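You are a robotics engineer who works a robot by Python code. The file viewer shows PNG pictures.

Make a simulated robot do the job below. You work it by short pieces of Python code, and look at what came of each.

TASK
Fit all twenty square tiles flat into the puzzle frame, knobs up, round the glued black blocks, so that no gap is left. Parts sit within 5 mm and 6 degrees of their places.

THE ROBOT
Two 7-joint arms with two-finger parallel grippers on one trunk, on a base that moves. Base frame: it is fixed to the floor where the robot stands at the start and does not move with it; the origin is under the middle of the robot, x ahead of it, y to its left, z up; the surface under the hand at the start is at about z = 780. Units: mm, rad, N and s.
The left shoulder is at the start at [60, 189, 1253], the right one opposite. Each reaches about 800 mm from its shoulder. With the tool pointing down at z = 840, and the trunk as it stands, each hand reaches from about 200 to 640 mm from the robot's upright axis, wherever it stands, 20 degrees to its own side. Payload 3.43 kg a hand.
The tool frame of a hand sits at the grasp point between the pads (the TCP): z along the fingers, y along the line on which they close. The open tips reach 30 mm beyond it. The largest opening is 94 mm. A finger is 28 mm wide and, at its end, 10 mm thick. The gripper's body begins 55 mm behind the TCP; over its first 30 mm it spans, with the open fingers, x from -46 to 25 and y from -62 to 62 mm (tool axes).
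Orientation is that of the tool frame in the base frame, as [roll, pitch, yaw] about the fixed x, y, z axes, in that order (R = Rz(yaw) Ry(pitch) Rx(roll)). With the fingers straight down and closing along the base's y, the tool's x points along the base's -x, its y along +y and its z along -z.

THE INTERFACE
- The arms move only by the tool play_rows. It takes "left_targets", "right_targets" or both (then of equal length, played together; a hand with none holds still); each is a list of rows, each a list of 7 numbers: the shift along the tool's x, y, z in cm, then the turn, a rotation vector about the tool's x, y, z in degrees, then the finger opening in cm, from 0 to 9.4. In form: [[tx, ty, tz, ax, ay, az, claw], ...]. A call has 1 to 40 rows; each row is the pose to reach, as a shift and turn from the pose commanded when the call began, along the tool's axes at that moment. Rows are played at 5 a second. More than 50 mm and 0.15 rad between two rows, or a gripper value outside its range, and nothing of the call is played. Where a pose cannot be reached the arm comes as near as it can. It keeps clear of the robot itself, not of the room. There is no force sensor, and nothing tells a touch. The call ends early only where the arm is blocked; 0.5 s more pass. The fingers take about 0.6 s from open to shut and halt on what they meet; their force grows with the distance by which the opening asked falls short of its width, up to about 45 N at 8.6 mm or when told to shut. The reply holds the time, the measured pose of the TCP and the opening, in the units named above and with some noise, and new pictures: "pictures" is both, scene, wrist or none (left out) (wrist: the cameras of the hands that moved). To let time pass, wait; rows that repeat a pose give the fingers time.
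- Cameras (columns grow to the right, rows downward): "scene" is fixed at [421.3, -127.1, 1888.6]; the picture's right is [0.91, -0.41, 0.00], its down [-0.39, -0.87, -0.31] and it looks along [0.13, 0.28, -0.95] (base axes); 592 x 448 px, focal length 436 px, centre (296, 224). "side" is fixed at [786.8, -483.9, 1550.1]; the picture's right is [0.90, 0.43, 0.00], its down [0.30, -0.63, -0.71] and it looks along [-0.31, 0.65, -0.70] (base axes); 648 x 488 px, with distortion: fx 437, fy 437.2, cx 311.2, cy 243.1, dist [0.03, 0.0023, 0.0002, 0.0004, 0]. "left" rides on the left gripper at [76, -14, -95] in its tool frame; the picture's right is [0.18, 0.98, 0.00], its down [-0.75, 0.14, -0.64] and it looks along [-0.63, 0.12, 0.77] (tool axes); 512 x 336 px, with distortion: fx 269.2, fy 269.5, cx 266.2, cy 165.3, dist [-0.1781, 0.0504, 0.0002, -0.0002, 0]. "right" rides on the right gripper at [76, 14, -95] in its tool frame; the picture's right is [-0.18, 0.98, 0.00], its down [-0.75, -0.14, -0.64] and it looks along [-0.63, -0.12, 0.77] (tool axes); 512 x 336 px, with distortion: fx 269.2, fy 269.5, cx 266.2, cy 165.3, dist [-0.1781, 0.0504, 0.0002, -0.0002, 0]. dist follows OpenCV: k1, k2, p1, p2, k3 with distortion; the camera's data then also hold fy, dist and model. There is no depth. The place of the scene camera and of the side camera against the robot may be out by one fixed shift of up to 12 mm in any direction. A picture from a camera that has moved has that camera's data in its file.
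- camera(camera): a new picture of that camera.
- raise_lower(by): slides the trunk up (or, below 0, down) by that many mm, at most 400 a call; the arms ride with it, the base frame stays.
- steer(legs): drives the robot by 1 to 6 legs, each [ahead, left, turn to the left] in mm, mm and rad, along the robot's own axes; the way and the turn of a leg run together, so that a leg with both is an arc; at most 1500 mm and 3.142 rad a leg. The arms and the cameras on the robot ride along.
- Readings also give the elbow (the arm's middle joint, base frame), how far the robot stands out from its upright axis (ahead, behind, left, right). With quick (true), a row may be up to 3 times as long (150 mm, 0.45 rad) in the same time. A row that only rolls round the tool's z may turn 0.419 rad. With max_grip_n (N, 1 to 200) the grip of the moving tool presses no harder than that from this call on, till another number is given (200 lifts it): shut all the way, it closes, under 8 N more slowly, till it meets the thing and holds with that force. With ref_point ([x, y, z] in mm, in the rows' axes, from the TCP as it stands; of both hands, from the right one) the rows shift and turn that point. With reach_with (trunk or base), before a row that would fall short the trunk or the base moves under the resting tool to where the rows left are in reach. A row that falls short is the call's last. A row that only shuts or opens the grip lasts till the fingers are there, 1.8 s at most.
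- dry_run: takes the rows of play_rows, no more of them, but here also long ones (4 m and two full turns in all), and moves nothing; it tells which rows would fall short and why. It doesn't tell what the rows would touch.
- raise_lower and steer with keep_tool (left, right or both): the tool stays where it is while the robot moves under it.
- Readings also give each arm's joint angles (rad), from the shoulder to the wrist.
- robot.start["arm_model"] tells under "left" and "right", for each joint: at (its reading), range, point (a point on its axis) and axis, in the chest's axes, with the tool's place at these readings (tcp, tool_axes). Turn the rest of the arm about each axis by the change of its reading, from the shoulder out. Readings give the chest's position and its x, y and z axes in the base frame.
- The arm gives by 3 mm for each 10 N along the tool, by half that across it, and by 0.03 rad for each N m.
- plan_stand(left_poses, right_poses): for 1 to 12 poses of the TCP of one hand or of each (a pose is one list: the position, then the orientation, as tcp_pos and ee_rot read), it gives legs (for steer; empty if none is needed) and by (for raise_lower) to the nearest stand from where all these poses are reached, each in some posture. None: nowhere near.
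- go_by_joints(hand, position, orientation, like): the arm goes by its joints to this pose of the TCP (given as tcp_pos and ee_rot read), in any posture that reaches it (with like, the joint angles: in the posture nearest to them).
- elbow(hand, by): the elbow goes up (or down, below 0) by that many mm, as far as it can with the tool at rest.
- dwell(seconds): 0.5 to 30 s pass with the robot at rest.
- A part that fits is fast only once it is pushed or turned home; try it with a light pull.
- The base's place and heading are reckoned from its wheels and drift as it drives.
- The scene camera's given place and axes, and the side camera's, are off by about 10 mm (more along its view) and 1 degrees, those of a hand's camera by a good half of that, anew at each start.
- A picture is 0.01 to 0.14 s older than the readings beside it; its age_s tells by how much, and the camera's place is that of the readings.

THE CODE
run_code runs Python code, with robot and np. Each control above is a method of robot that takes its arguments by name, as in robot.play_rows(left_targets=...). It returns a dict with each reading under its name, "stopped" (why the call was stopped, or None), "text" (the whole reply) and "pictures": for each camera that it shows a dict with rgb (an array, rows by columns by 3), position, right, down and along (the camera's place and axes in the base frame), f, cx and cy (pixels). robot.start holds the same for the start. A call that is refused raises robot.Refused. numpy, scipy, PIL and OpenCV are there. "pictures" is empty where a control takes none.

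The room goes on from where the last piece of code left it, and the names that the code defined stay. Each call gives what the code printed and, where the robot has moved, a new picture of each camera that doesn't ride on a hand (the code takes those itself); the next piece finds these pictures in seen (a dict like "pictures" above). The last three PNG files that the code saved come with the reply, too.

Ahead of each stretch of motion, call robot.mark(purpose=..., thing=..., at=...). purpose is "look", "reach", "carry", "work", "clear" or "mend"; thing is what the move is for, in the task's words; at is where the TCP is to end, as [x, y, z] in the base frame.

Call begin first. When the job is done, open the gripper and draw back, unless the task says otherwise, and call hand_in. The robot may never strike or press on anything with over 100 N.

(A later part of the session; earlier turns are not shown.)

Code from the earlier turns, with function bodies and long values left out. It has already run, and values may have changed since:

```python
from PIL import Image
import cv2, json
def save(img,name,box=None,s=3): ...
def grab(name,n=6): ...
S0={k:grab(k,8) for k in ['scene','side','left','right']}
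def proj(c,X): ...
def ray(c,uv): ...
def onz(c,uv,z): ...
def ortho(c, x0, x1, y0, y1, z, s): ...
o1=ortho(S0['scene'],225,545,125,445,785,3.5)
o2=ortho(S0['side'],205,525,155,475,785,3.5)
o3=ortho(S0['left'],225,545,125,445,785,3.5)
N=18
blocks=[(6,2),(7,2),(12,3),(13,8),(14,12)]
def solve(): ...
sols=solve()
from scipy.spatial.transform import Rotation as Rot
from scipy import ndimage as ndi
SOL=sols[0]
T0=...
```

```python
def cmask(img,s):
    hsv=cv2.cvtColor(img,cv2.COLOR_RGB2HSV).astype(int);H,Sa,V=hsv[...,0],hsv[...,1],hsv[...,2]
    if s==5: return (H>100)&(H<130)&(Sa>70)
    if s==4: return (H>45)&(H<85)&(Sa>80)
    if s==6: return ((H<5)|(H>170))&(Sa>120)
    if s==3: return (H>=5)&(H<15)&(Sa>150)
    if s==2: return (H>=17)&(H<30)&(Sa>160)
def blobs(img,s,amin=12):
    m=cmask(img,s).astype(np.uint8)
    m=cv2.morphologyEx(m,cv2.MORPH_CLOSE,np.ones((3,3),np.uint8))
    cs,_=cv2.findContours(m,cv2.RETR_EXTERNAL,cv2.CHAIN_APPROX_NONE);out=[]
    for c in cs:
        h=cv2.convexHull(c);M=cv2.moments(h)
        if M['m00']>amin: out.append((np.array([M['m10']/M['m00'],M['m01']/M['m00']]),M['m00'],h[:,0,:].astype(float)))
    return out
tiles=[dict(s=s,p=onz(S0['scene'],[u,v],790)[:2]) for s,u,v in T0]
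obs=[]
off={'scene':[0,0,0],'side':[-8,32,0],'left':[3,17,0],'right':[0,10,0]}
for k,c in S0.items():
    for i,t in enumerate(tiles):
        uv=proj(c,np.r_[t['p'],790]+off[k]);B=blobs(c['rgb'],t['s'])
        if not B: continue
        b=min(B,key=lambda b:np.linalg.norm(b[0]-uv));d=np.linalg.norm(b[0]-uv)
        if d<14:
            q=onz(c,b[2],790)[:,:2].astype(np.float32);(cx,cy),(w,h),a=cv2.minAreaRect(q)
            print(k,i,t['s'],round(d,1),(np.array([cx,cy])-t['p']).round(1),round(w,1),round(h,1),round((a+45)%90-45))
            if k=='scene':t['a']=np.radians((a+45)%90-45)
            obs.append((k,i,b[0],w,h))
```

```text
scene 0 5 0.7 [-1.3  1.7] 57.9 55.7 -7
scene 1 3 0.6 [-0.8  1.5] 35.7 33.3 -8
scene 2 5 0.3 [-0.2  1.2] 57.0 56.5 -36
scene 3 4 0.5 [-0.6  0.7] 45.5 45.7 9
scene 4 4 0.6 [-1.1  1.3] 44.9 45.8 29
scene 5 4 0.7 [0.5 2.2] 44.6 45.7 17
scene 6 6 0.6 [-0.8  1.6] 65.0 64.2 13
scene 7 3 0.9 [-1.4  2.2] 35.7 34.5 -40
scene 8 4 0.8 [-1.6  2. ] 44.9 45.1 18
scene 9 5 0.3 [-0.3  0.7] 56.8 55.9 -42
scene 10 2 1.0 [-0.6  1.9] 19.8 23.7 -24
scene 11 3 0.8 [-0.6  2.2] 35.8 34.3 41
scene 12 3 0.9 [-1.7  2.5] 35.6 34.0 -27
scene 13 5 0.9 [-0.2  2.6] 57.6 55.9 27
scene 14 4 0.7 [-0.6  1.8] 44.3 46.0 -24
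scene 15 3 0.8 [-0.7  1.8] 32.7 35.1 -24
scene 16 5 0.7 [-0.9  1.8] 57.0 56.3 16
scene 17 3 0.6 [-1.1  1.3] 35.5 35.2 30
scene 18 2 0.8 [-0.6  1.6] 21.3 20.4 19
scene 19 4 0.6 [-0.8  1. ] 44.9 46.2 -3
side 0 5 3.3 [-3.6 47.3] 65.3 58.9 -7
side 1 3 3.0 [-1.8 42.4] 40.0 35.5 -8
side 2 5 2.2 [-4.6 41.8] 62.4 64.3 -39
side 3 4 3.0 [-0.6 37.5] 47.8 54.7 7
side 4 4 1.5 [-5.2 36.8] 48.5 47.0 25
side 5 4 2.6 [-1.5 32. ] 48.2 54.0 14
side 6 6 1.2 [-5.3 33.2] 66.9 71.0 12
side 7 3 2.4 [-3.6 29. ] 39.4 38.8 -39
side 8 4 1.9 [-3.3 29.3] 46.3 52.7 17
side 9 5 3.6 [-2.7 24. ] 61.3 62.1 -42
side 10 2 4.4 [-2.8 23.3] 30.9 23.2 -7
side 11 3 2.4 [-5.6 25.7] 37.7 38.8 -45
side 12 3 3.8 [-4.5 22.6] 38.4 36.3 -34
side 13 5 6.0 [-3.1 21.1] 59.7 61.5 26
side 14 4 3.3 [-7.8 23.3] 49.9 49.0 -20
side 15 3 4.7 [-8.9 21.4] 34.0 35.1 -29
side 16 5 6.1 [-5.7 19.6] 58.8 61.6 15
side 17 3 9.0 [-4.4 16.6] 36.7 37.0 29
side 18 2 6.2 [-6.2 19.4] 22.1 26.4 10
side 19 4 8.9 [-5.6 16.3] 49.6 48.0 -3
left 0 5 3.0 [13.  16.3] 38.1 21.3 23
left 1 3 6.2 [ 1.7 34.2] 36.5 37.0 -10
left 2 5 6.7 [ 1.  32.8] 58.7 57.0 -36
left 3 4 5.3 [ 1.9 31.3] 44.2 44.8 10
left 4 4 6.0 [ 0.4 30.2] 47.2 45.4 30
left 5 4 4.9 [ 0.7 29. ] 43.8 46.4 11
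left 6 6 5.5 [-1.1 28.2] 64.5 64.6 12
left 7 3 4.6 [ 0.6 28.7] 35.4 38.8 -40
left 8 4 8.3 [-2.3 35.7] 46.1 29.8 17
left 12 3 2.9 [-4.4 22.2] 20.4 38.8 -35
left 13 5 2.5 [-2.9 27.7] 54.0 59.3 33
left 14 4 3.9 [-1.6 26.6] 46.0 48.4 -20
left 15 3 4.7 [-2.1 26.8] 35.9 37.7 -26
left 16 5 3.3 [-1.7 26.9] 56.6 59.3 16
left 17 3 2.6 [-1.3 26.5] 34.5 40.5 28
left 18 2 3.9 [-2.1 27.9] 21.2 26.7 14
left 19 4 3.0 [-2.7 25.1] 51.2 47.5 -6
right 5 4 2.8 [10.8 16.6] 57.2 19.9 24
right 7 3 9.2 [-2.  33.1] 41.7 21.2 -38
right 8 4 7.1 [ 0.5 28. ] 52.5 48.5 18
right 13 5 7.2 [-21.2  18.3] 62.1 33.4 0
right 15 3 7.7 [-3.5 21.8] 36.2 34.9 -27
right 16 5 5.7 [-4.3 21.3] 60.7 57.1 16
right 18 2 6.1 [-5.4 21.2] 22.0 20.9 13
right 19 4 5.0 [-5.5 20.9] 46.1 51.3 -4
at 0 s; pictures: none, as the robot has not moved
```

```python
from scipy.spatial import ConvexHull
def adj(c,d):
    # d: 3 shift (mm) in camera axes, 3 rotvec (rad) in camera axes
    R=np.stack([c['right'],c['down'],c['along']],1)
    U,_,Vt=np.linalg.svd(R);R=U@Vt
    R2=R@Rot.from_rotvec(d[3:6]).as_matrix()
    o=dict(c);o['position']=c['position']+R@d[:3];o['right'],o['down'],o['along']=R2.T
    return o
def samp(img,uv):
    uv=np.asarray(uv,np.float32);sh=uv.shape[:-1];u=uv.reshape(-1,2)
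    out=np.stack([ndi.map_coordinates(img[...,k],[u[:,1],u[:,0]],order=1,mode='nearest') for k in range(3)],-1)
    return out.reshape(*sh,3)
def rf(c): return c['rf'] if 'rf' in c else c['rgb'].astype(np.float32)
SQ=np.array([[1,1],[-1,1],[-1,-1],[1,-1]],float)
def R2(a): return np.array([[np.cos(a),-np.sin(a)],[np.sin(a),np.cos(a)]])
def boxpts(L,x,y,a,half,z0,th):
    # L: (n,3) local unit coords, (+-1,+-1,0..1)
    return np.c_[(L[:,:2]*half)@R2(a).T+[x,y],z0+L[:,2]*th]
BOX=np.array([[*q,z] for z in(0,1) for q in SQ],float)
def chroma_w(ct,cb):
    b=cb/np.linalg.norm(cb);w=ct-(ct@b)*b;return w/np.linalg.norm(w)
def sil_meas(c,f3,s,w=3.0,step=2.0,bg=None):
    """silhouette points of a box; f3 maps local unit coords to world"""
    img=rf(c);H,W=img.shape[:2];V=f3(BOX)
    if ((V-c['position'])@c['along']).min()<20: return None
    rr=(V-c['position'])
    if (np.hypot(rr@c['right'],rr@c['down'])/(rr@c['along'])).max()>1.6: return None
    uv=proj(c,V);hv=ConvexHull(uv).vertices;cen=uv.mean(0);Ls=[];Ts=[]
    for i,j in zip(hv,np.roll(hv,-1)):
        ln=np.linalg.norm(uv[i]-uv[j])
        if ln<6: continue
        n=int((ln-4)/step)+1;t=np.linspace(2/ln,1-2/ln,n)
        Ls.append(BOX[i]+t[:,None]*(BOX[j]-BOX[i]));Ts.append(np.tile(BOX[j]-BOX[i],(n,1)))
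    if not Ls: return None
    L=np.vstack(Ls);T=np.vstack(Ts);p=proj(c,f3(L));tg=proj(c,f3(L+1e-3*T))-p;tg/=np.linalg.norm(tg,axis=1)[:,None]
    n=np.c_[tg[:,1],-tg[:,0]];n*=np.sign(((p-cen)*n).sum(1))[:,None]
    ts=np.arange(-w-2,w+2.01,.25)
    prof=np.mean([samp(img,p[:,None]+ts[None,:,None]*n[:,None]+k*tg[:,None]) for k in(-.7,0,.7)],0)
    ok=[];off=[]
    cm=cmask(np.clip(prof,0,255).astype(np.uint8),s)
    for k in range(len(p)):
        pr=prof[k];good=3+w<p[k,0]<W-4-w and 3+w<p[k,1]<H-4-w and cm[k].sum()>=4
        t0=0
        if good:
            cb=pr[-3:].mean(0);ct=pr[cm[k]].mean(0)
            r_,g_,b_=cb
            good=cb.mean()>70 and r_>=g_*.97 and r_<g_*1.16 and b_<g_*.92 and b_>g_*.5
        if good:
            f=pr@chroma_w(ct,cb);g=-np.gradient(ndi.gaussian_filter1d(f,2));i0=8+np.argmax(g[8:-8])
            lo=f[min(i0+8,len(f)-1)];hi=f[max(i0-8,0)];mid=(lo+hi)/2
            cr=[i for i in range(max(i0-6,0),min(i0+6,len(f)-1)) if f[i]>=mid>f[i+1]]
            good=len(cr)>0 and hi-lo>12
            if good:
                i=cr[0];t0=ts[i]+.25*(f[i]-mid)/(f[i]-f[i+1])
        ok.append(good);off.append(t0)
    ok=np.array(ok);off=np.array(off)
    if ok.sum()<3: return None
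    return dict(L=L[ok],n=n[ok],m=(p+off[:,None]*n)[ok])
class Par:
    def __init__(s): s.v={};s.pr={}
    def add(s,k,v,sig=None,mu=None):
        s.v[k]=np.atleast_1d(np.array(v,float))
        if sig is not None: s.pr[k]=(s.v[k].copy() if mu is None else np.atleast_1d(np.array(mu,float)),np.broadcast_to(np.array(sig,float),s.v[k].shape).copy())
def gn(par,terms,free,it=6,hub=1.5,verbose=False):
    """terms: list of (keys, fn(v)->normalised residuals)"""
    free=[k for k in free if k in par.v];idx={};n=0
    for k in free: idx[k]=np.arange(n,n+len(par.v[k]));n+=len(par.v[k])
    v=par.v
    for _ in range(it):
        Hs=np.zeros((n,n));g=np.zeros(n);allr=[]
        for keys,fn in terms:
            r=fn(v);allr.append(r);w=1/(1+(r/hub)**2);cols=[];J=[]
            for k in keys:
                if k not in idx: continue
                for j in range(len(v[k])):
                    o=v[k][j];v[k][j]=o+1e-5;J.append((fn(v)-r)/1e-5);v[k][j]=o;cols.append(idx[k][j])
            if not cols: continue
            J=np.array(J).T;Hs[np.ix_(cols,cols)]+=J.T@(J*w[:,None]);g[cols]+=J.T@(w*r)
        for k in free:
            if k in par.pr:
                mu,sg=par.pr[k];Hs[idx[k],idx[k]]+=1/sg**2;g[idx[k]]+=(v[k]-mu)/sg**2
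        Hs[np.arange(n),np.arange(n)]+=1e-6
        d=-np.linalg.solve(Hs,g)
        for k in free: v[k]+=d[idx[k]]
    C=np.linalg.inv(Hs);sd={k:np.sqrt(np.diag(C)[idx[k]]) for k in free}
    allr=np.concatenate(allr)
    return sd,np.median(np.abs(allr))*1.48,len(allr)
par=Par();dg=np.pi/180
par.add('scene',np.zeros(6),[10,10,15,dg,dg,dg]);par.add('side',np.zeros(6),[10,10,15,dg,dg,dg])
for k in('left','right'):par.add(k,np.zeros(6),[4,4,6,.5*dg,.5*dg,.5*dg])
par.add('zt',780,10);par.add('th',8,3);par.add('pitch',11.7,1);par.add('gap',1,1)
for i,t in enumerate(tiles): par.add(f't{i}',[t['p'][0]-2,t['p'][1]+25,t['a']],[100,100,1])
good=[o for o in obs if abs(o[3]-o[4])<8 and min(o[3],o[4])>tiles[o[1]]['s']*10]
terms=[([k,f't{i}','zt'],(lambda v,k=k,i=i,m=m:(proj(adj(S0[k],v[k]),np.r_[v[f't{i}'][:2],v['zt'][0]+5])-m)/.7)) for k,i,m,_,_ in good]
print(gn(par,terms,list(par.v),15,hub=50)[1:]);print(gn(par,terms,list(par.v),8)[1:])
for k in ['scene','side','left','right','zt']:print(k,par.v[k].round(4))
def tilef(v,i):
    x,y,a=v[f't{i}'];return lambda L:boxpts(L,x,y,a,(tiles[i]['s']*v['pitch'][0]-v['gap'][0])/2,v['zt'][0],v['th'][0])
for rnd in range(3):
    terms0=[];MM={}
    for k in S0:
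        c=adj(S0[k],par.v[k])
        for i,t in enumerate(tiles):
            M=sil_meas(c,tilef(par.v,i),t['s'],w=1.5 if rnd else 2.5,step=1.5)
            if M is None: continue
            MM[k,i]=M
            terms0.append(([k,f't{i}','zt','th','pitch','gap'],lambda v,k=k,i=i,M=M:((proj(adj(S0[k],v[k]),tilef(v,i)(M['L']))-M['m'])*M['n']).sum(1)/.4))
    sd,e,n=gn(par,terms0,list(par.v),5);print(e*.4,n)
for k in par.v:print(k,par.v[k].round(3),sd[k].round(3))
```

```text
(np.float64(0.1761396929856882), 116)
(np.float64(0.1714316575050183), 116)
scene [-1.3755e+00 -1.4330e+00 -4.0316e+00  1.2500e-02 -6.5000e-03  3.6000e-03]
side [ 4.0770e+00  7.5780e-01  8.1219e+00 -5.9000e-03 -1.0000e-04  7.0000e-04]
left [-1.9640e-01 -3.7600e-02 -1.4302e+00  4.0000e-03 -3.4000e-03  8.0000e-04]
right [-4.534e-01 -1.208e-01  7.263e-01 -6.000e-04 -5.000e-03 -4.300e-03]
zt [780.0575]
0.2494476450785547 2056
0.2646403052200929 2051
0.2687667407109528 2046
scene [-6.500e-02  6.940e-01 -6.964e+00  1.400e-02 -6.000e-03  3.000e-03] [4.274e+00 3.458e+00 6.129e+00 2.000e-03 3.000e-03 4.000e-03]
side [ 3.817e+00  2.711e+00  4.736e+00 -8.000e-03  2.000e-03 -2.000e-03] [4.761e+00 4.009e+00 6.502e+00 1.000e-03 3.000e-03 3.000e-03]
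left [-5.420e-01 -1.970e-01 -1.759e+00  5.000e-03 -1.000e-03  0.000e+00] [3.518e+00 2.945e+00 3.777e+00 1.000e-03 3.000e-03 4.000e-03]
right [ 0.687 -0.516  0.679 -0.002 -0.01  -0.006] [3.176e+00 2.793e+00 3.624e+00 2.000e-03 3.000e-03 4.000e-03]
zt [781.23] [4.563]
th [4.113] [0.165]
pitch [11.562] [0.098]
gap [-0.044] [0.209]
t0 [ 6.79052e+02  7.71213e+02 -1.16000e-01] [5.317 5.69  0.014]
t1 [ 7.19254e+02  6.89630e+02 -1.93000e-01] [5.279 5.268 0.028]
t2 [ 5.92186e+02  6.54973e+02 -6.44000e-01] [4.651 4.859 0.01 ]
t3 [7.5357e+02 5.7180e+02 1.3300e-01] [5.172 4.682 0.015]
t4 [5.90430e+02 5.27042e+02 5.17000e-01] [4.337 4.146 0.012]
t5 [7.30056e+02 4.20633e+02 2.69000e-01] [4.779 3.935 0.013]
t6 [5.98036e+02 4.21708e+02 2.30000e-01] [4.158 3.66  0.007]
t7 [ 7.55498e+02  3.38256e+02 -6.94000e-01] [4.803 3.718 0.02 ]
t8 [6.80089e+02 3.16328e+02 2.99000e-01] [4.383 3.463 0.011]
t9 [ 7.65257e+02  2.26101e+02 -7.36000e-01] [4.747 3.502 0.009]
t10 [ 8.12673e+02  1.46056e+02 -1.97000e-01] [4.982 3.595 0.043]
t11 [652.705 200.433   0.732] [4.146 3.174 0.021]
t12 [ 7.07700e+02  1.10643e+02 -5.65000e-01] [4.386 3.285 0.018]
t13 [7.94086e+02 1.80480e+01 4.73000e-01] [4.866 3.633 0.007]
t14 [ 5.48654e+02  9.02730e+01 -3.43000e-01] [3.645 2.934 0.01 ]
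t15 [430.293  71.863  -0.459] [3.264 2.779 0.01 ]
t16 [ 6.58602e+02 -3.81800e+01  2.74000e-01] [4.165 3.406 0.007]
t17 [ 8.02001e+02 -1.19776e+02  5.29000e-01] [4.986 4.026 0.012]
t18 [ 5.9020e+02 -6.4759e+01  2.2100e-01] [3.872 3.348 0.026]
t19 [ 7.11387e+02 -1.47809e+02 -6.70000e-02] [4.521 3.906 0.008]
at 0 s; pictures: none, as the robot has not moved
```

```python
CS={k:adj(S0[k],par.v[k]) for k in S0}
sd_=CS['side']
for nm,uv in dict(fr_bot=(106.7,367.7),fr_top=(42.7,210),fl_bot=(155,313),fl_top=(98,177),rr_bot=(90,358),rr_top=(3,228),foot=(113,376),foot2=(85,361)).items():
    print(nm,[onz(sd_,uv,z).round(0).tolist() for z in (200,300,400,900,1000,1100)])
sc=CS['scene']
for nm,uv in dict(footFL=(143,362),baseL1=(131,348),baseL2=(191,320),chestfront=(140,390),chest2=(110,300)).items():
    print(nm,[onz(sc,uv,z).round(0).tolist() for z in (200,300,400,1100,1150)])
print('table',[onz(sc,uv,781).round(0).tolist() for uv in [(74,105),(125,200),(192,322),(262,447),(270,12),(495,300)]])
print('table',[onz(sd_,uv,781).round(0).tolist() for uv in [(117,377),(297,110),(494,136),(486,480)]])
down=[np.pi,0,np.pi]
def P6(x,y,z=830): return [x,y,z,*down]
Lp=[P6(*par.v[f't{i}'][:2]) for i in (0,1,3,5,7)]+[P6(300,400),P6(300,200)]
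Rp=[P6(*par.v[f't{i}'][:2]) for i in (9,10,13,17,19)]+[P6(300,400),P6(300,200),P6(480,420)]
for kw in [dict(left_poses=Lp),dict(right_poses=Rp),dict(left_poses=Lp,right_poses=Rp)]:
    try:
        r=robot.plan_stand(**kw);print(r['text'])
    except Exception as e: print(e)
```

```text
fr_bot [[-154.0, -91.0, 200.0], [-83.0, -120.0, 300.0], [-13.0, -149.0, 400.0], [337.0, -294.0, 900.0], [407.0, -323.0, 1000.0], [478.0, -352.0, 1100.0]]
fr_top [[-1010.0, 400.0, 200.0], [-877.0, 334.0, 300.0], [-743.0, 269.0, 400.0], [-74.0, -59.0, 900.0], [60.0, -124.0, 1000.0], [194.0, -190.0, 1100.0]]
fl_bot [[-156.0, 156.0, 200.0], [-86.0, 108.0, 300.0], [-16.0, 61.0, 400.0], [336.0, -176.0, 900.0], [406.0, -223.0, 1000.0], [477.0, -270.0, 1100.0]]
fl_top [[-973.0, 705.0, 200.0], [-842.0, 617.0, 300.0], [-711.0, 529.0, 400.0], [-56.0, 88.0, 900.0], [76.0, -0.0, 1000.0], [207.0, -89.0, 1100.0]]
rr_bot [[-231.0, -87.0, 200.0], [-156.0, -117.0, 300.0], [-80.0, -146.0, 400.0], [300.0, -292.0, 900.0], [376.0, -322.0, 1000.0], [452.0, -351.0, 1100.0]]
rr_top [[-1065.0, 237.0, 200.0], [-927.0, 184.0, 300.0], [-789.0, 130.0, 400.0], [-99.0, -137.0, 900.0], [38.0, -190.0, 1000.0], [176.0, -243.0, 1100.0]]
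foot [[-113.0, -105.0, 200.0], [-46.0, -133.0, 300.0], [21.0, -161.0, 400.0], [357.0, -301.0, 900.0], [424.0, -329.0, 1000.0], [491.0, -357.0, 1100.0]]
foot2 [[-238.0, -103.0, 200.0], [-162.0, -131.0, 300.0], [-85.0, -159.0, 400.0], [297.0, -300.0, 900.0], [373.0, -328.0, 1000.0], [450.0, -356.0, 1100.0]]
footFL [[-93.0, 139.0, 200.0], [-63.0, 123.0, 300.0], [-33.0, 107.0, 400.0], [179.0, -4.0, 1100.0], [194.0, -12.0, 1150.0]]
baseL1 [[-119.0, 205.0, 200.0], [-87.0, 185.0, 300.0], [-55.0, 166.0, 400.0], [167.0, 27.0, 1100.0], [183.0, 18.0, 1150.0]]
baseL2 [[122.0, 209.0, 200.0], [139.0, 189.0, 300.0], [157.0, 169.0, 400.0], [280.0, 29.0, 1100.0], [289.0, 19.0, 1150.0]]
chestfront [[-134.0, 50.0, 200.0], [-101.0, 40.0, 300.0], [-68.0, 29.0, 400.0], [160.0, -45.0, 1100.0], [177.0, -51.0, 1150.0]]
chest2 [[-139.0, 411.0, 200.0], [-106.0, 380.0, 300.0], [-73.0, 348.0, 400.0], [158.0, 124.0, 1100.0], [174.0, 108.0, 1150.0]]
table [[122.0, 831.0, 781.0], [169.0, 474.0, 781.0], [224.0, 87.0, 781.0], [275.0, -245.0, 781.0], [790.0, 908.0, 781.0], [945.0, -179.0, 781.0]]
table [[285.0, -266.0, 781.0], [127.0, 800.0, 781.0], [787.0, 921.0, 781.0], [942.0, -148.0, 781.0]]
legs: None
by: None
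legs: None
by: None
legs: None
by: None
at 0 s; pictures: scene, side
```

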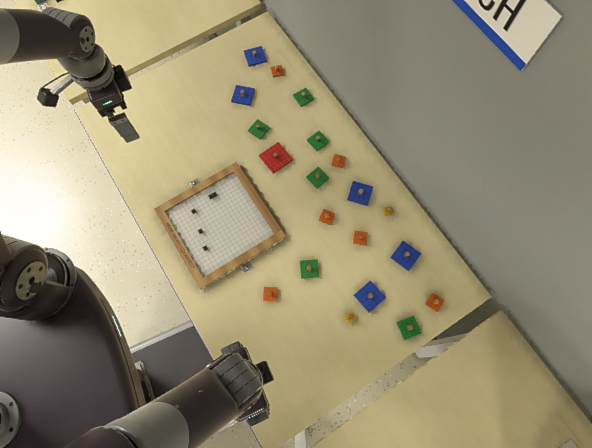

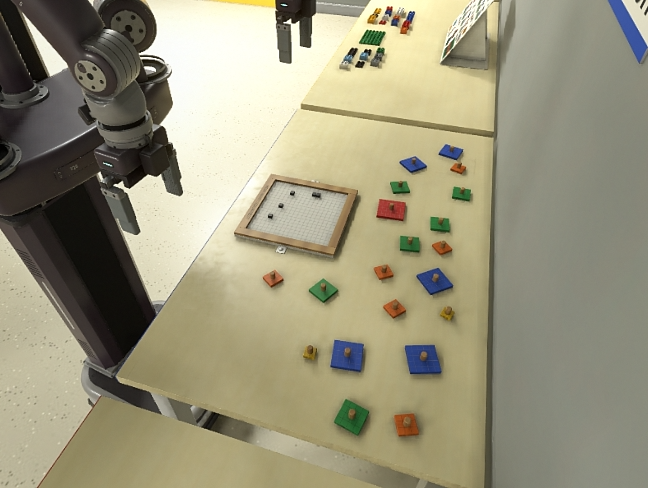

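```python
import time
def Rm(rpy): return Rot.from_euler('xyz',rpy).as_matrix()
def Rdown(yaw): return Rot.from_euler('z',yaw).as_matrix()@np.diag([-1.,1,-1])
def row_from(p0,R0,p,R,g):
    return [*(R0.T@(np.array(p)-p0)/10),*np.degrees(Rot.from_matrix(R0.T@R).as_rotvec()),g/10]
st=robot.start
p0=np.array(st['left_tcp_pos']);R0=Rm(st['left_ee_rot'])
t=time.time()
for P in [[(400,189,820),(300,189,820),(250,189,820),(200,189,820),(150,189,820)],[(400,189,820),(550,189,820),(580,189,820),(600,189,820),(620,189,820)],[(400,0,820),(300,0,820),(250,0,820),(200,0,820),(150,0,820)]]:
    r=robot.dry_run(left_targets=[row_from(p0,R0,p,Rdown(0),30) for p in P]);print(r.keys());print(r['text'])
print(time.time()-t)
```

```text
dict_keys(['stopped', 'text', 'left hand would fall short', 'pictures'])
left hand would fall short: row 5 (row 5: the arm would meet the robot's body; short by 24.0 mm and 0.0 rad; the last pose is in reach with the trunk moved by 50.0 mm; with reach_with the robot looks for a place from which the rows are in reach)
dict_keys(['stopped', 'text', 'left hand would fall short', 'pictures'])
left hand would fall short: row 5 (row 5: joint 6 at its end (1 is at the shoulder); short by 10.0 mm and 0.0 rad; the last pose is in reach with the trunk moved by -50.0 mm; with reach_with the robot looks for a place from which the rows are in reach)
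dict_keys(['stopped', 'text', 'left hand would fall short', 'pictures'])
left hand would fall short: row 5 (row 5: the arm would meet the robot's body; short by 49.0 mm and 0.0 rad; the last pose is in reach with the trunk moved by -400.0 mm; with reach_with the robot looks for a place from which the rows are in reach)
1.4848687648773193
at 0 s; pictures: scene, side
```

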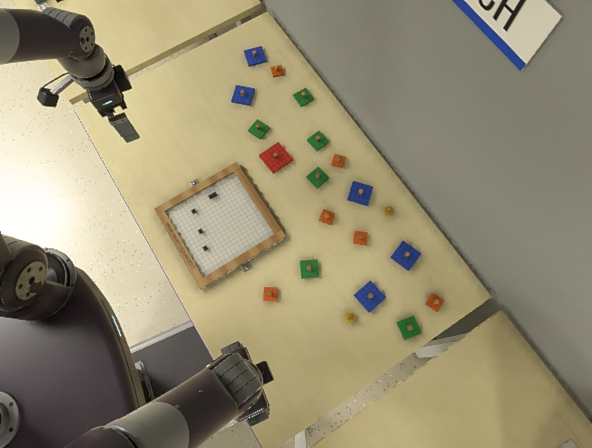

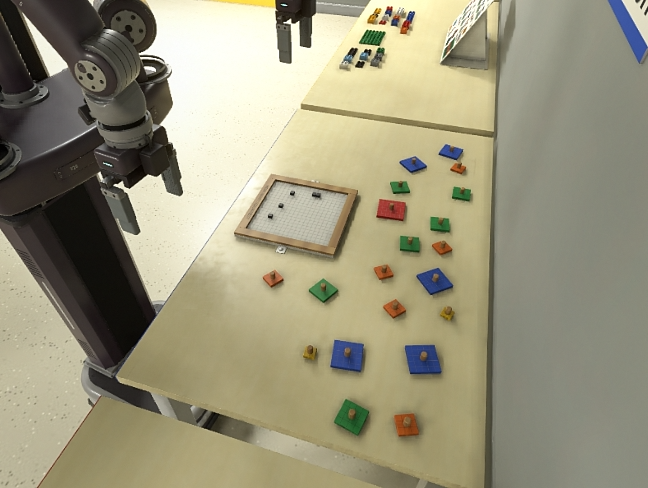

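```python
import re
def dry(P,hand='left',yaw=0):
    r=robot.dry_run(**{hand+'_targets':[row_from(p0,R0,p,Rdown(yaw),30) for p in P]});return r['text']
for z in (820,880):
  for y in (-200,-100,0,100,189,260,330,400):
    out=[]
    for yaw in (0,-.8,.8):
        xs=list(range(360,-40,-20))
        tx=dry([(400,200,z),(400,y,z)]+[(x,y,z) for x in xs],yaw=yaw)
        m=re.search(r'\(row (\d+): ([^;]*);',tx)
        out.append((xs[int(m.group(1))-3] if int(m.group(1))>2 else 'far',m.group(2)[-18:]) if m else tx[:30])
    print(z,y,out)
```

```text
820 -200 [('far', 'meet the other arm'), ('far', 'meet the other arm'), ('far', 'meet the other arm')]
820 -100 [('far', 'meet the other arm'), ('far', 'meet the other arm'), ('far', 'meet the other arm')]
820 0 [(180, "t the robot's body"), (180, "t the robot's body"), (180, "t the robot's body")]
820 100 [(160, "t the robot's body"), (160, "t the robot's body"), (160, "t the robot's body")]
820 189 [(160, "t the robot's body"), (160, "t the robot's body"), (160, "t the robot's body")]
820 260 [(-20, 's at the shoulder)'), (0, 's at the shoulder)'), (-20, 's at the shoulder)')]
820 330 ['every row is in reach', 'every row is in reach', 'every row is in reach']
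820 400 ['every row is in reach', 'every row is in reach', 'every row is in reach']
880 -200 [('far', 'meet the other arm'), ('far', 'meet the other arm'), ('far', 'meet the other arm')]
880 -100 [('far', 'meet the other arm'), ('far', 'meet the other arm'), ('far', 'meet the other arm')]
880 0 [(180, "t the robot's body"), (180, "t the robot's body"), (180, "t the robot's body")]
880 100 [(180, "t the robot's body"), (180, "t the robot's body"), (180, "t the robot's body")]
880 189 [(180, "t the robot's body"), (180, "t the robot's body"), (180, "t the robot's body")]
880 260 [(140, "t the robot's body"), (140, "t the robot's body"), (140, "t the robot's body")]
880 330 ['every row is in reach', 'every row is in reach', 'every row is in reach']
880 400 ['every row is in reach', 'every row is in reach', 'every row is in reach']
at 0 s; pictures: scene, side
```

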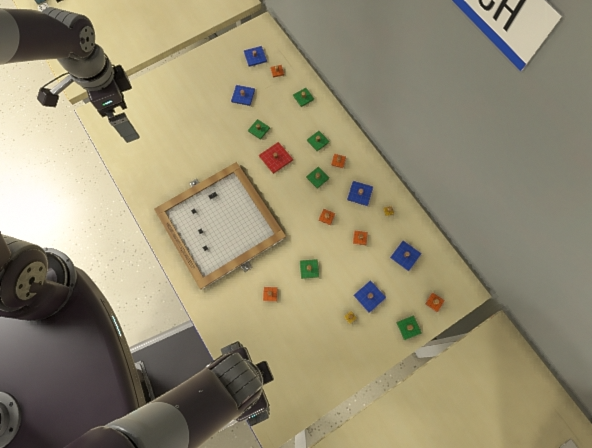

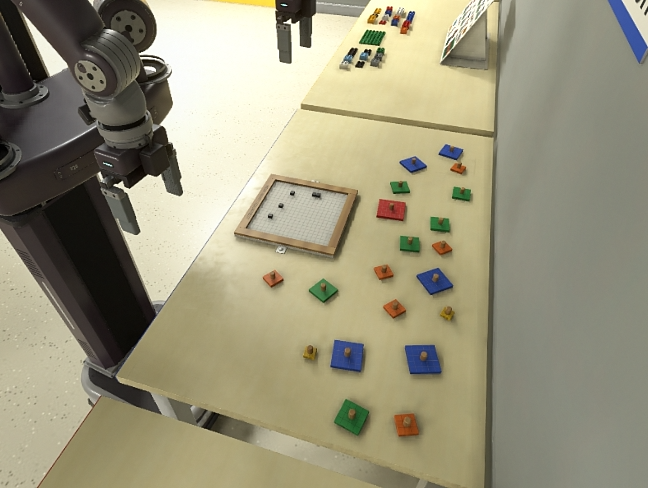

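```python
# frame local coords: (A forward, B left) in mm from the centre; grid units G: (row,col) -> A=(9-row)*pitch, B=(9-col)*pitch
def fr3(v,AB,z):
    x,y,a=v['fr'];return np.c_[AB@R2(a).T+[x,y],np.broadcast_to(z,len(AB))]
def grid3(v,G): return fr3(v,(9-G)*v['pitch'][0],v['zf'][0])
def grid_meas(c,v,occ=None,w=None,minpx=3.5):
    img=rf(c);H,W=img.shape[:2];G=[];T=[]
    for i in range(1,18):
        for j in range(18):
            G.append((i,j+.5));T.append((0,1));G.append((j+.5,i));T.append((1,0))
    G=np.array(G,float);T=np.array(T,float);X=grid3(v,G);rr=X-c['position'];dz=rr@c['along']
    k=(dz>20)&(np.hypot(rr@c['right'],rr@c['down'])<1.45*dz);G=G[k];T=T[k]
    if len(G)==0: return None
    p=proj(c,grid3(v,G));tg=proj(c,grid3(v,G+.01*T))-p;tl=np.linalg.norm(tg,axis=1)*100;tg/=np.linalg.norm(tg,axis=1)[:,None]
    n=np.c_[tg[:,1],-tg[:,0]];sp=np.abs(((proj(c,grid3(v,G+.01*T[:,::-1]))-p)*n).sum(1))*100
    k=(sp>minpx)&(p[:,0]>6)&(p[:,0]<W-7)&(p[:,1]>6)&(p[:,1]<H-7)
    G,T,p,tg,tl,n,sp=[a[k] for a in(G,T,p,tg,tl,n,sp)]
    if len(G)<5: return None
    ts=np.linspace(-.45,.45,37)
    prof=np.mean([samp(img,p[:,None]+ts[None,:,None]*(n*sp[:,None])[:,None]+k*(tg*tl[:,None])[:,None]) for k in(-.3,-.15,0,.15,.3)],0)
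    g=prof.mean(2);mean=prof.mean(1)
    white=(mean.mean(1)>105)&((prof.max(2)-prof.min(2)).max(1)<.24*mean.mean(1))&(g.min(1)>.6*g.max(1))&(mean[:,0]>=mean[:,2])
    gs=ndi.gaussian_filter1d(g,1.5,axis=1);d2=ndi.gaussian_filter1d(g,3.5,axis=1,order=2,mode='nearest')
    i0=6+np.argmax(d2[:,6:-6],1);ar=np.arange(len(G))
    y0,y1,y2=d2[ar,i0-1],d2[ar,i0],d2[ar,i0+1];fr=.5*(y0-y2)/(y0-2*y1+y2-1e-9)
    dep=np.minimum(gs[ar,np.maximum(i0-9,0)],gs[ar,np.minimum(i0+9,36)])-gs[ar,i0]
    ok=white&(i0>6)&(i0<30)&(dep>3)
    off=(ts[i0]+fr*.025)*sp
    if ok.sum()<5: return None
    return dict(G=G[ok],n=n[ok],m=(p+off[:,None]*n)[ok])
par.add('fr',[383,309,.147],[100,100,1]);par.add('zf',787,10);par.add('zr',795,10);par.add('hin',105,10);par.add('hout',128,10)
# hand-picked rim corners (from the rectified pictures)
def from_ortho(k,x1,y1,px): return proj(S0[k],[x1-px[1]/3.5,y1-px[0]/3.5,785])
rim=[]
for k,x1,y1,ins,outs in [('scene',545,445,[(133,253),(873,145),(982,884),(242,997)],[(46,190),(936,57),(1071,946),(176,1077)]),
    ('side',525,475,[(80,237),(857,121),(961,887),(188,1003)],[(-2,175),(925,33),(1046,952),(118,1088)]),
    ('left',545,445,[(68,229),(828,114),None,None],[None,(891,29),None,None])]:
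    for key,l in(('hin',ins),('hout',outs)):
        for sg,px in zip([(1,1),(1,-1),(-1,-1),(-1,1)],l):
            if px: rim.append(([k,'fr','zr',key],lambda v,k=k,key=key,sg=np.array([sg],float),m=from_ortho(k,x1,y1,px):(proj(adj(S0[k],v[k]),fr3(v,sg*v[key][0],v['zr'][0]))[0]-m)/.5))
print(gn(par,rim,['fr','zr','hin','hout'],10,hub=20))
par.v['zf'][0]=par.v['zr'][0]-8
for rnd in range(3):
    tg0=[]
    for k in S0:
        M=grid_meas(adj(S0[k],par.v[k]),par.v)
        if M is None: continue
        if rnd==2:print(k,len(M['G']))
        tg0.append(([k,'fr','zf','pitch'],lambda v,k=k,M=M:((proj(adj(S0[k],v[k]),grid3(v,M['G']))-M['m'])*M['n']).sum(1)/.5))
    sd,e,n=gn(par,terms0+rim+tg0,list(par.v),4);print(e,n)
for k in par.v:
    if not re.match(r't\d',k):print(k,par.v[k].round(4),sd[k].round(3))
```

```text
({'fr': array([0.3122211 , 0.40423582, 0.00194759]), 'zr': array([0.58481705]), 'hin': array([0.31491341]), 'hout': array([0.35626617])}, np.float64(0.7566738012416613), 38)
0.5155705502361271 3023
0.49867653023681524 3120
scene 481
side 182
left 257
right 106
0.5005261052656296 3110
scene [-2.5176e+00 -2.4810e+00 -7.2152e+00  1.0300e-02 -3.4000e-03  2.7000e-03] [3.812e+00 3.088e+00 6.043e+00 1.000e-03 2.000e-03 4.000e-03]
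side [ 6.0837e+00  1.0917e+00  2.1491e+00 -9.4000e-03 -1.3000e-03 -4.0000e-04] [4.646e+00 3.561e+00 6.288e+00 1.000e-03 3.000e-03 3.000e-03]
left [-1.2249 -1.3711 -0.2244  0.0037 -0.0034  0.    ] [3.403e+00 2.877e+00 3.597e+00 1.000e-03 3.000e-03 4.000e-03]
right [ 7.491e-01  2.593e-01 -7.343e-01 -7.000e-04 -1.230e-02 -6.800e-03] [3.120e+00 2.703e+00 3.406e+00 1.000e-03 3.000e-03 4.000e-03]
zt [781.8657] [3.827]
th [3.8472] [0.162]
pitch [11.9158] [0.081]
gap [1.314] [0.097]
fr [3.814562e+02 3.017396e+02 1.459000e-01] [3.246 2.894 0.005]
zf [787.0963] [3.802]
zr [793.0784] [3.808]
hin [107.584] [0.793]
hout [129.0924] [0.943]
at 0 s; pictures: none, as the robot has not moved
```

```python
from scipy.optimize import linear_sum_assignment as lsa
TA=0.148
toT=lambda p:np.asarray(p)@R2(TA)   # base xy -> table (a,b)
TP=np.array([toT(par.v[f't{i}'][:2]) for i in range(20)]);TS=np.array([t['s'] for t in tiles])
SG=np.array([(r+s/2,c+s/2) for s,r,c in SOL]);SS=np.array([s for s,r,c in SOL])
SP=toT(grid3(par.v,SG)[:,:2])
def margin(st,P,side):
    q=(P-st[:2])@R2(st[2]);x=q[:,0];y=q[:,1]*side
    r=np.hypot(x-60,y-189)
    m=np.minimum(548-r,r-130)
    inner=np.where(y<230,x-195,np.maximum(np.hypot(np.maximum(x-80,0),y-230)-115,-999))
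    m=np.minimum(m,inner);m=np.minimum(m,y+180);m=np.minimum(m,x-40)
    return m
def okstand(st):
    col=np.array([[-60,125],[-60,-125],[-200,125],[-200,-125]])@R2(st[2]).T+st[:2]
    bs=np.array([[250,215],[250,-215],[-230,215],[-230,-215]])@R2(st[2]).T+st[:2]
    return col[:,0].max()<195 and bs[:,1].min()>-190 and bs[:,1].max()<700
def pairM(st):
    return [np.where(TS[:,None]==SS[None],np.minimum(margin(st,TP,sd)[:,None],margin(st,SP,sd)[None]),-1e3) for sd in(1,-1)]
def bott(M):
    M=np.minimum(M,60);r,c=lsa(np.exp(-M.clip(-150,None)/8));return M[r,c].min(),c
rng=np.random.default_rng(0)
def score(X):
    if not all(okstand(s) for s in X): return -1e4
    return bott(np.max([m for s in X for m in pairM(s)],0))[0]
for ns,hmax in((1,1),(2,0),(2,.35),(2,.9),(3,0)):
    best=(-1e9,None)
    for tr in range(12):
        X=np.c_[rng.uniform(100,240,ns),rng.uniform(100,400,ns),rng.uniform(-1,1,ns)*hmax*.3];f=score(X)
        for it in range(700):
            Y=X+rng.normal(size=X.shape)*[15,40,.12]*rng.choice([1,.3,2]);Y[:,2]=Y[:,2].clip(-hmax,hmax);g=score(Y)
            if g>=f-.3:X,f=Y,g
            if f>best[0]:best=(f,X)
    print(ns,hmax,round(best[0],1),best[1].round(2).tolist())
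print(TP.round(0).tolist());print(SP.round(0).tolist())
```

```text
1 1 -47.2 [[184.27, 219.76, -0.0]]
2 0 -19.2 [[156.23, 44.59, 0.0], [213.71, 302.77, 0.0]]
2 0.35 4.3 [[172.76, 171.79, 0.35], [171.2, 372.17, -0.35]]
2 0.9 33.8 [[170.31, 134.42, 0.63], [145.59, 362.67, -0.73]]
3 0 3.6 [[131.33, 318.11, 0.0], [195.49, 25.36, 0.0], [246.8, 221.51, 0.0]]
[[784.0, 659.0], [812.0, 573.0], [682.0, 558.0], [829.0, 452.0], [661.0, 432.0], [783.0, 307.0], [653.0, 327.0], [796.0, 222.0], [719.0, 211.0], [790.0, 109.0], [825.0, 23.0], [675.0, 101.0], [716.0, 4.0], [788.0, -100.0], [555.0, 7.0], [436.0, 7.0], [645.0, -136.0], [775.0, -238.0], [574.0, -152.0], [681.0, -252.0]]
[[511.0, 331.0], [505.0, 290.0], [493.0, 230.0], [499.0, 165.0], [476.0, 331.0], [458.0, 290.0], [439.0, 165.0], [446.0, 337.0], [446.0, 254.0], [434.0, 218.0], [410.0, 326.0], [404.0, 272.0], [386.0, 218.0], [380.0, 165.0], [368.0, 332.0], [344.0, 284.0], [338.0, 230.0], [333.0, 332.0], [332.0, 189.0], [332.0, 153.0]]
at 0 s; pictures: none, as the robot has not moved
```

```python
def snap(hand,n=5):
    L=[];Ps=[];Rs=[];rr=[]
    for i in range(n):
        r=robot.camera(camera=hand);p=r['pictures'][hand];L.append(p['rgb'].astype(np.float32));Ps.append(p['position']);Rs.append(np.stack([p['right'],p['down'],p['along']],1));rr.append(r)
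    c=dict(p);c['rf']=np.mean(L,0);c['rgb']=np.clip(c['rf']+.5,0,255).astype(np.uint8);c['position']=np.mean(Ps,0)
    U,_,Vt=np.linalg.svd(np.mean(Rs,0));c['right'],c['down'],c['along']=(U@Vt).T
    return c,rr
c,rr=snap('right',8)
print(rr[0]['text']);print(rr[0].keys())
print(np.array([r['pictures']['right']['position'] for r in rr]));print(np.array([r['pictures']['right']['along'] for r in rr]))
def draw(c,segs,s=4,box=None,img=None):
    img=c['rgb'] if img is None else img
    if box is None: box=(0,0,img.shape[1],img.shape[0])
    im=cv2.resize(np.ascontiguousarray(img[box[1]:box[3],box[0]:box[2]]),None,fx=s,fy=s,interpolation=cv2.INTER_CUBIC)
    for X,col in segs:
        X=np.asarray(X,float)
        if X.shape[1]==3:
            X=np.vstack([np.linspace(X[i],X[i+1],6) for i in range(len(X)-1)]);d=X-c['position']
            if (d@c['along']).min()<10 or (np.hypot(d@c['right'],d@c['down'])/(d@c['along'])).max()>1.7: continue
            uv=proj(c,X);cv2.polylines(im,[(((uv-box[:2]+.5)*s-.5)*16).astype(np.int32)],False,col,1,cv2.LINE_AA,4)
        else:
            for u in X: cv2.circle(im,tuple((((u-box[:2]+.5)*s-.5)*16).astype(int)),20,col,-1,cv2.LINE_AA,4)
    return im
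for nm,hand in(('a.png','right'),('b.png','left')):
    p=np.array(st[hand+'_tcp_pos']);R=Rm(st[hand+'_ee_rot']);segs=[]
    for sg in(1,-1):
        segs.append((p+np.array([[14,47*sg,-20],[14,47*sg,30],[-14,47*sg,30],[-14,47*sg,-20]])@R.T,(255,0,0)))
        segs.append((p+np.array([[14,47*sg,30],[14,57*sg,30],[-14,57*sg,30],[-14,47*sg,30]])@R.T,(0,0,255)))
    Image.fromarray(draw(adj(S0[hand],par.v[hand]),segs,4,(80,60,470,260))).save(nm)
```

```text
taken
dict_keys(['stopped', 'text', 'taken', 'pictures'])
[[ 257.3  -97.2 1216.1]
 [ 257.3  -97.2 1216.1]
 [ 257.3  -97.2 1216.1]
 [ 257.3  -97.2 1216.1]
 [ 257.3  -97.2 1216.1]
 [ 257.3  -97.2 1216.1]
 [ 257.3  -97.2 1216.1]
 [ 257.3  -97.2 1216.1]]
[[ 0.6306 -0.1178 -0.7672]
 [ 0.6306 -0.1178 -0.7672]
 [ 0.6306 -0.1178 -0.7672]
 [ 0.6306 -0.1178 -0.7672]
 [ 0.6306 -0.1178 -0.7672]
 [ 0.6306 -0.1178 -0.7672]
 [ 0.6306 -0.1178 -0.7672]
 [ 0.6306 -0.1178 -0.7672]]
at 0 s; pictures: a.png, b.png
```

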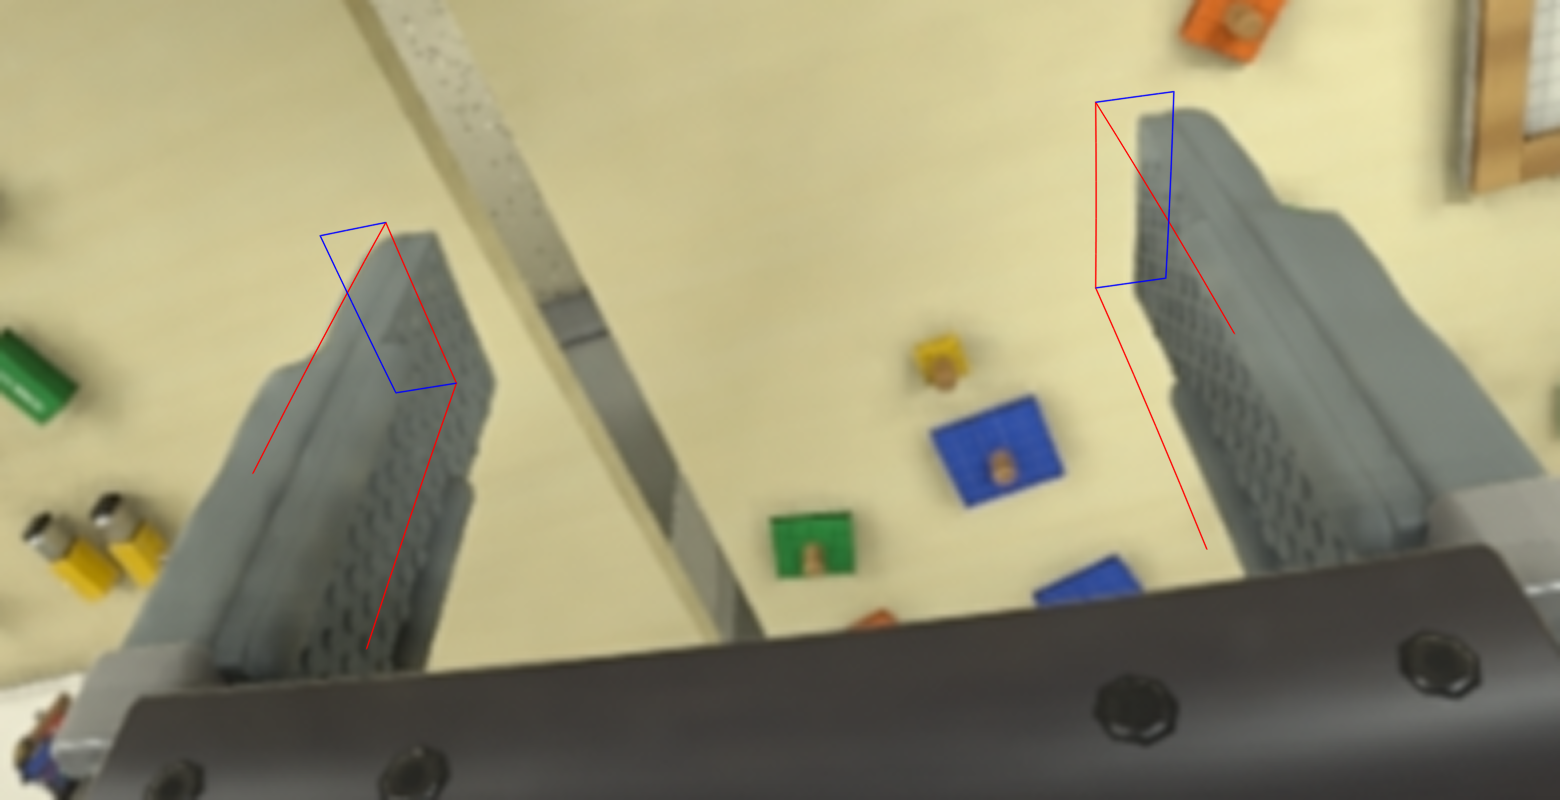

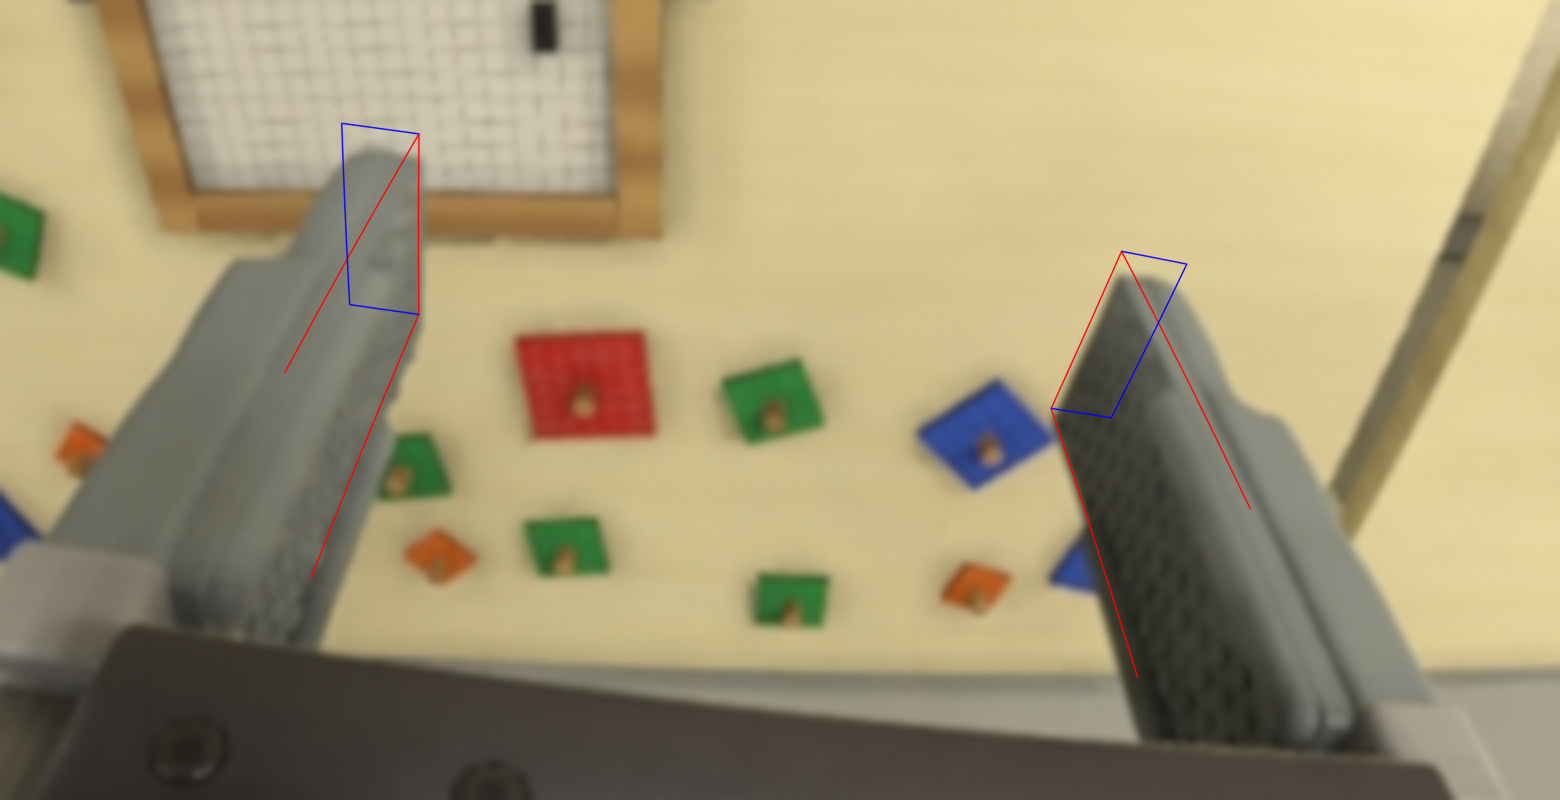

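```python
par.add('fw',12.5,1.5)
tipobs={'right':[((1,-1),(434,232)),((-1,-1),(495,385)),((1,1),(1139,116)),((-1,1),(1135,292))],'left':[((1,-1),(420,160)),((-1,-1),(421,312)),((1,1),(1119,276)),((-1,1),(1055,413))]}
tipt=[]
for h in tipobs:
    p=np.array(st[h+'_tcp_pos']);R=Rm(st[h+'_ee_rot'])
    print(h,(S0[h]['position']-p)@R,[ (S0[h][k]@R).round(4) for k in('right','down','along')])
    for (sx,sy),px in tipobs[h]:
        tipt.append(([h,'fw'],lambda v,h=h,p=p,R=R,sx=sx,sy=sy,m=np.array(px)/4-.5+[80,60]:(proj(adj(S0[h],v[h]),p+R@[sx*v['fw'][0],sy*47.05,30])-m)/1.2))
gn(par,terms0+rim+tg0+tipt,list(par.v),4,hub=50)
sd,e,n=gn(par,terms0+rim+tg0+tipt,list(par.v),4)
for k in par.v:
    if not re.match(r't\d',k):print(k,par.v[k].round(4),sd[k].round(3))
print([ (f(par.v)*1.2).round(1) for _,f in tipt])
TP=np.array([toT(par.v[f't{i}'][:2]) for i in range(20)]);SP=toT(grid3(par.v,SG)[:,:2])
def score2(X):
    if not all(okstand(s) for s in X): return -1e4
    return bott(np.maximum(pairM(X[0])[1],pairM(X[1])[0]))[0]
best=(-1e9,None)
for tr in range(6):
    X=np.array([[165,134,.63],[140,362,-.73]]);f=score2(X)
    for it in range(1500):
        Y=X+rng.normal(size=X.shape)*[8,20,.06]*rng.choice([1,.3,2]);g=score2(Y)
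        if g>=f-.2:X,f=Y,g
        if f>best[0]:best=(f,X)
print(best);X=best[1];MA,MB=pairM(X[0])[1],pairM(X[1])[0]
_,asg=bott(np.maximum(MA,MB))
for i,j in enumerate(asg):print(i,TS[i],chr(97+j),round(MA[i,j]),round(MB[i,j]))
```

```text
right [ 73.48872847  14.58425528 -94.76468902] [array([-0.185 ,  0.9827, -0.0035]), array([-0.7531, -0.1441, -0.6419]), array([-0.6313, -0.1161,  0.7669])]
left [ 76.21420417 -14.53550477 -95.43916483] [array([1.817e-01, 9.834e-01, 9.000e-04]), array([-0.7527,  0.1396, -0.6433]), array([-0.6328,  0.1162,  0.7657])]
scene [-4.51800e-01  4.65400e-01 -1.46724e+01  9.80000e-03 -3.30000e-03
  3.40000e-03] [2.218e+00 1.475e+00 1.347e+00 1.000e-03 2.000e-03 2.000e-03]
side [ 4.5478e+00  5.8965e+00 -6.6885e+00 -9.4000e-03 -1.1000e-03  2.0000e-04] [1.606e+00 1.223e+00 1.639e+00 1.000e-03 1.000e-03 1.000e-03]
left [-1.3365e+00 -3.1002e+00 -1.4623e+00  3.6000e-03 -4.0000e-03  5.0000e-04] [0.384 0.419 0.87  0.001 0.001 0.001]
right [-5.0694e+00 -4.2080e-01 -1.2473e+00 -2.0000e-04 -1.2900e-02 -6.5000e-03] [0.383 0.44  0.854 0.001 0.001 0.001]
zt [777.5211] [0.966]
th [3.8756] [0.162]
pitch [12.0238] [0.018]
gap [1.3164] [0.097]
fr [3.807865e+02 2.997925e+02 1.452000e-01] [0.682 0.336 0.002]
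zf [782.8512] [0.943]
zr [788.8458] [1.088]
hin [108.5755] [0.364]
hout [130.2831] [0.419]
fw [12.8719] [0.307]
[array([-0.6,  0.8]), array([-0.5, -0.5]), array([0.3, 0.8]), array([ 0.2, -1.1]), array([ 0.6, -0.6]), array([0.3, 2.2]), array([-0.4, -1. ]), array([-0.4,  0.3])]
(np.float64(33.65683759787356), array([[171.6975335 , 128.59114405,   0.61547113],
       [149.15186959, 374.59079825,  -0.76254705]]))
0 5 n -248 46
1 3 s -197 45
2 5 g -106 161
3 4 q -121 39
4 4 f 10 87
5 4 j 4 57
6 6 c 94 155
7 3 r 34 -33
8 4 m 30 73
9 5 l 76 -45
10 2 h 50 -128
11 3 o 81 -7
12 3 a 160 -66
13 5 d 74 -193
14 4 k 71 27
15 3 t -53 68
16 5 p 34 -143
17 3 e 34 -298
18 2 i 100 -128
19 4 b 105 -265
at 0 s; pictures: none, as the robot has not moved
```

```python
XA=np.array([170,130,.615]);XB=np.array([149,374,-.76])
for j in range(20):print(chr(97+j),SS[j],round(margin(XA,SP,-1)[j]),round(margin(XB,SP,1)[j]),end=' | ')
print();print([(i,TS[i],round(margin(XA,TP,-1)[i]),round(margin(XB,TP,1)[i])) for i in range(20)])
def leg(cur,tgt):
    th=tgt[2]-cur[2];d=R2(cur[2]).T@(np.array(tgt[:2])-cur[:2])
    if abs(th)<1e-6:return [*d,0]
    V=np.array([[np.sin(th),-(1-np.cos(th))],[1-np.cos(th),np.sin(th)]])/th
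    return [*map(float,np.linalg.solve(V,d)),float(th)]
tgt=np.r_[R2(TA)@XA[:2],XA[2]+TA];L=leg(np.array(st['robot x, y, heading']),tgt);print(tgt,L)
robot.mark(purpose='reach',thing='the square tiles on the right of the frame',at=[*map(float,tgt[:2]+R2(tgt[2])@[330,-112]),1121.])
r=robot.steer(legs=[L]);print(r['text']);last=r
c1,_=snap('right',5);save(c1['rgb'],'a.png',None,2)
```

```text
a 3 179 98 | b 4 170 122 | c 6 125 155 | d 5 92 194 | e 3 170 71 | f 4 131 87 | g 5 43 161 | h 2 149 46 | i 2 100 103 | j 4 69 119 | k 4 113 28 | l 5 76 60 | m 4 30 84 | n 5 -6 117 | o 3 82 -7 | p 5 34 8 | q 4 -2 41 | r 3 52 -33 | s 3 -31 66 | t 3 -52 90 | 
[(0, np.int64(5), -248, 46), (1, np.int64(3), -197, 45), (2, np.int64(5), -105, 177), (3, np.int64(4), -122, 39), (4, np.int64(4), 10, 187), (5, np.int64(4), 4, 57), (6, np.int64(6), 94, 187), (7, np.int64(3), 33, 10), (8, np.int64(4), 108, 72), (9, np.int64(5), 74, -46), (10, np.int64(2), 49, -129), (11, np.int64(3), 189, 35), (12, np.int64(3), 159, -66), (13, np.int64(5), 72, -193), (14, np.int64(4), 73, 27), (15, np.int64(3), -47, 68), (16, np.int64(5), 192, -143), (17, np.int64(3), 32, -299), (18, np.int64(2), 124, -128), (19, np.int64(4), 103, -265)]
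[148.97171794 153.64708671   0.763     ] [199.48392818572367, 89.02297960677807, 0.765]
clock: 2.9
left_tcp_pos: [30.1, 687.9, 1159.4]
left_ee_rot: [-3.14, -0.001, -2.35]
left_finger_gap: 94.1
left_joint angles: [0.85, 0.3, 0.12, 1.944, 0.0, 0.778, -0.85]
left_elbow: [43.9, 471.0, 1537.9]
right_tcp_pos: [460.9, 311.4, 1121.5]
right_ee_rot: [-3.14, -0.002, -2.348]
right_finger_gap: 94.2
right_joint angles: [-0.274, 0.105, 0.311, 2.187, -0.002, 0.539, 0.274]
right_elbow: [380.2, 163.0, 1541.3]
trunk travel left (down, up): [-825.0, 165.0]
robot x, y, heading: [149.1, 151.1, 0.788]
stands out: [382.0, 251.0, 521.0, 268.0]
chest position: [148.5, 155.3, 1252.5]
chest axes: [[0.7018, 0.7123, -0.0012], [-0.7123, 0.7018, -0.0011], [0.0001, 0.0017, 1.0]]
at 3 s; pictures: scene, side, a.png
```

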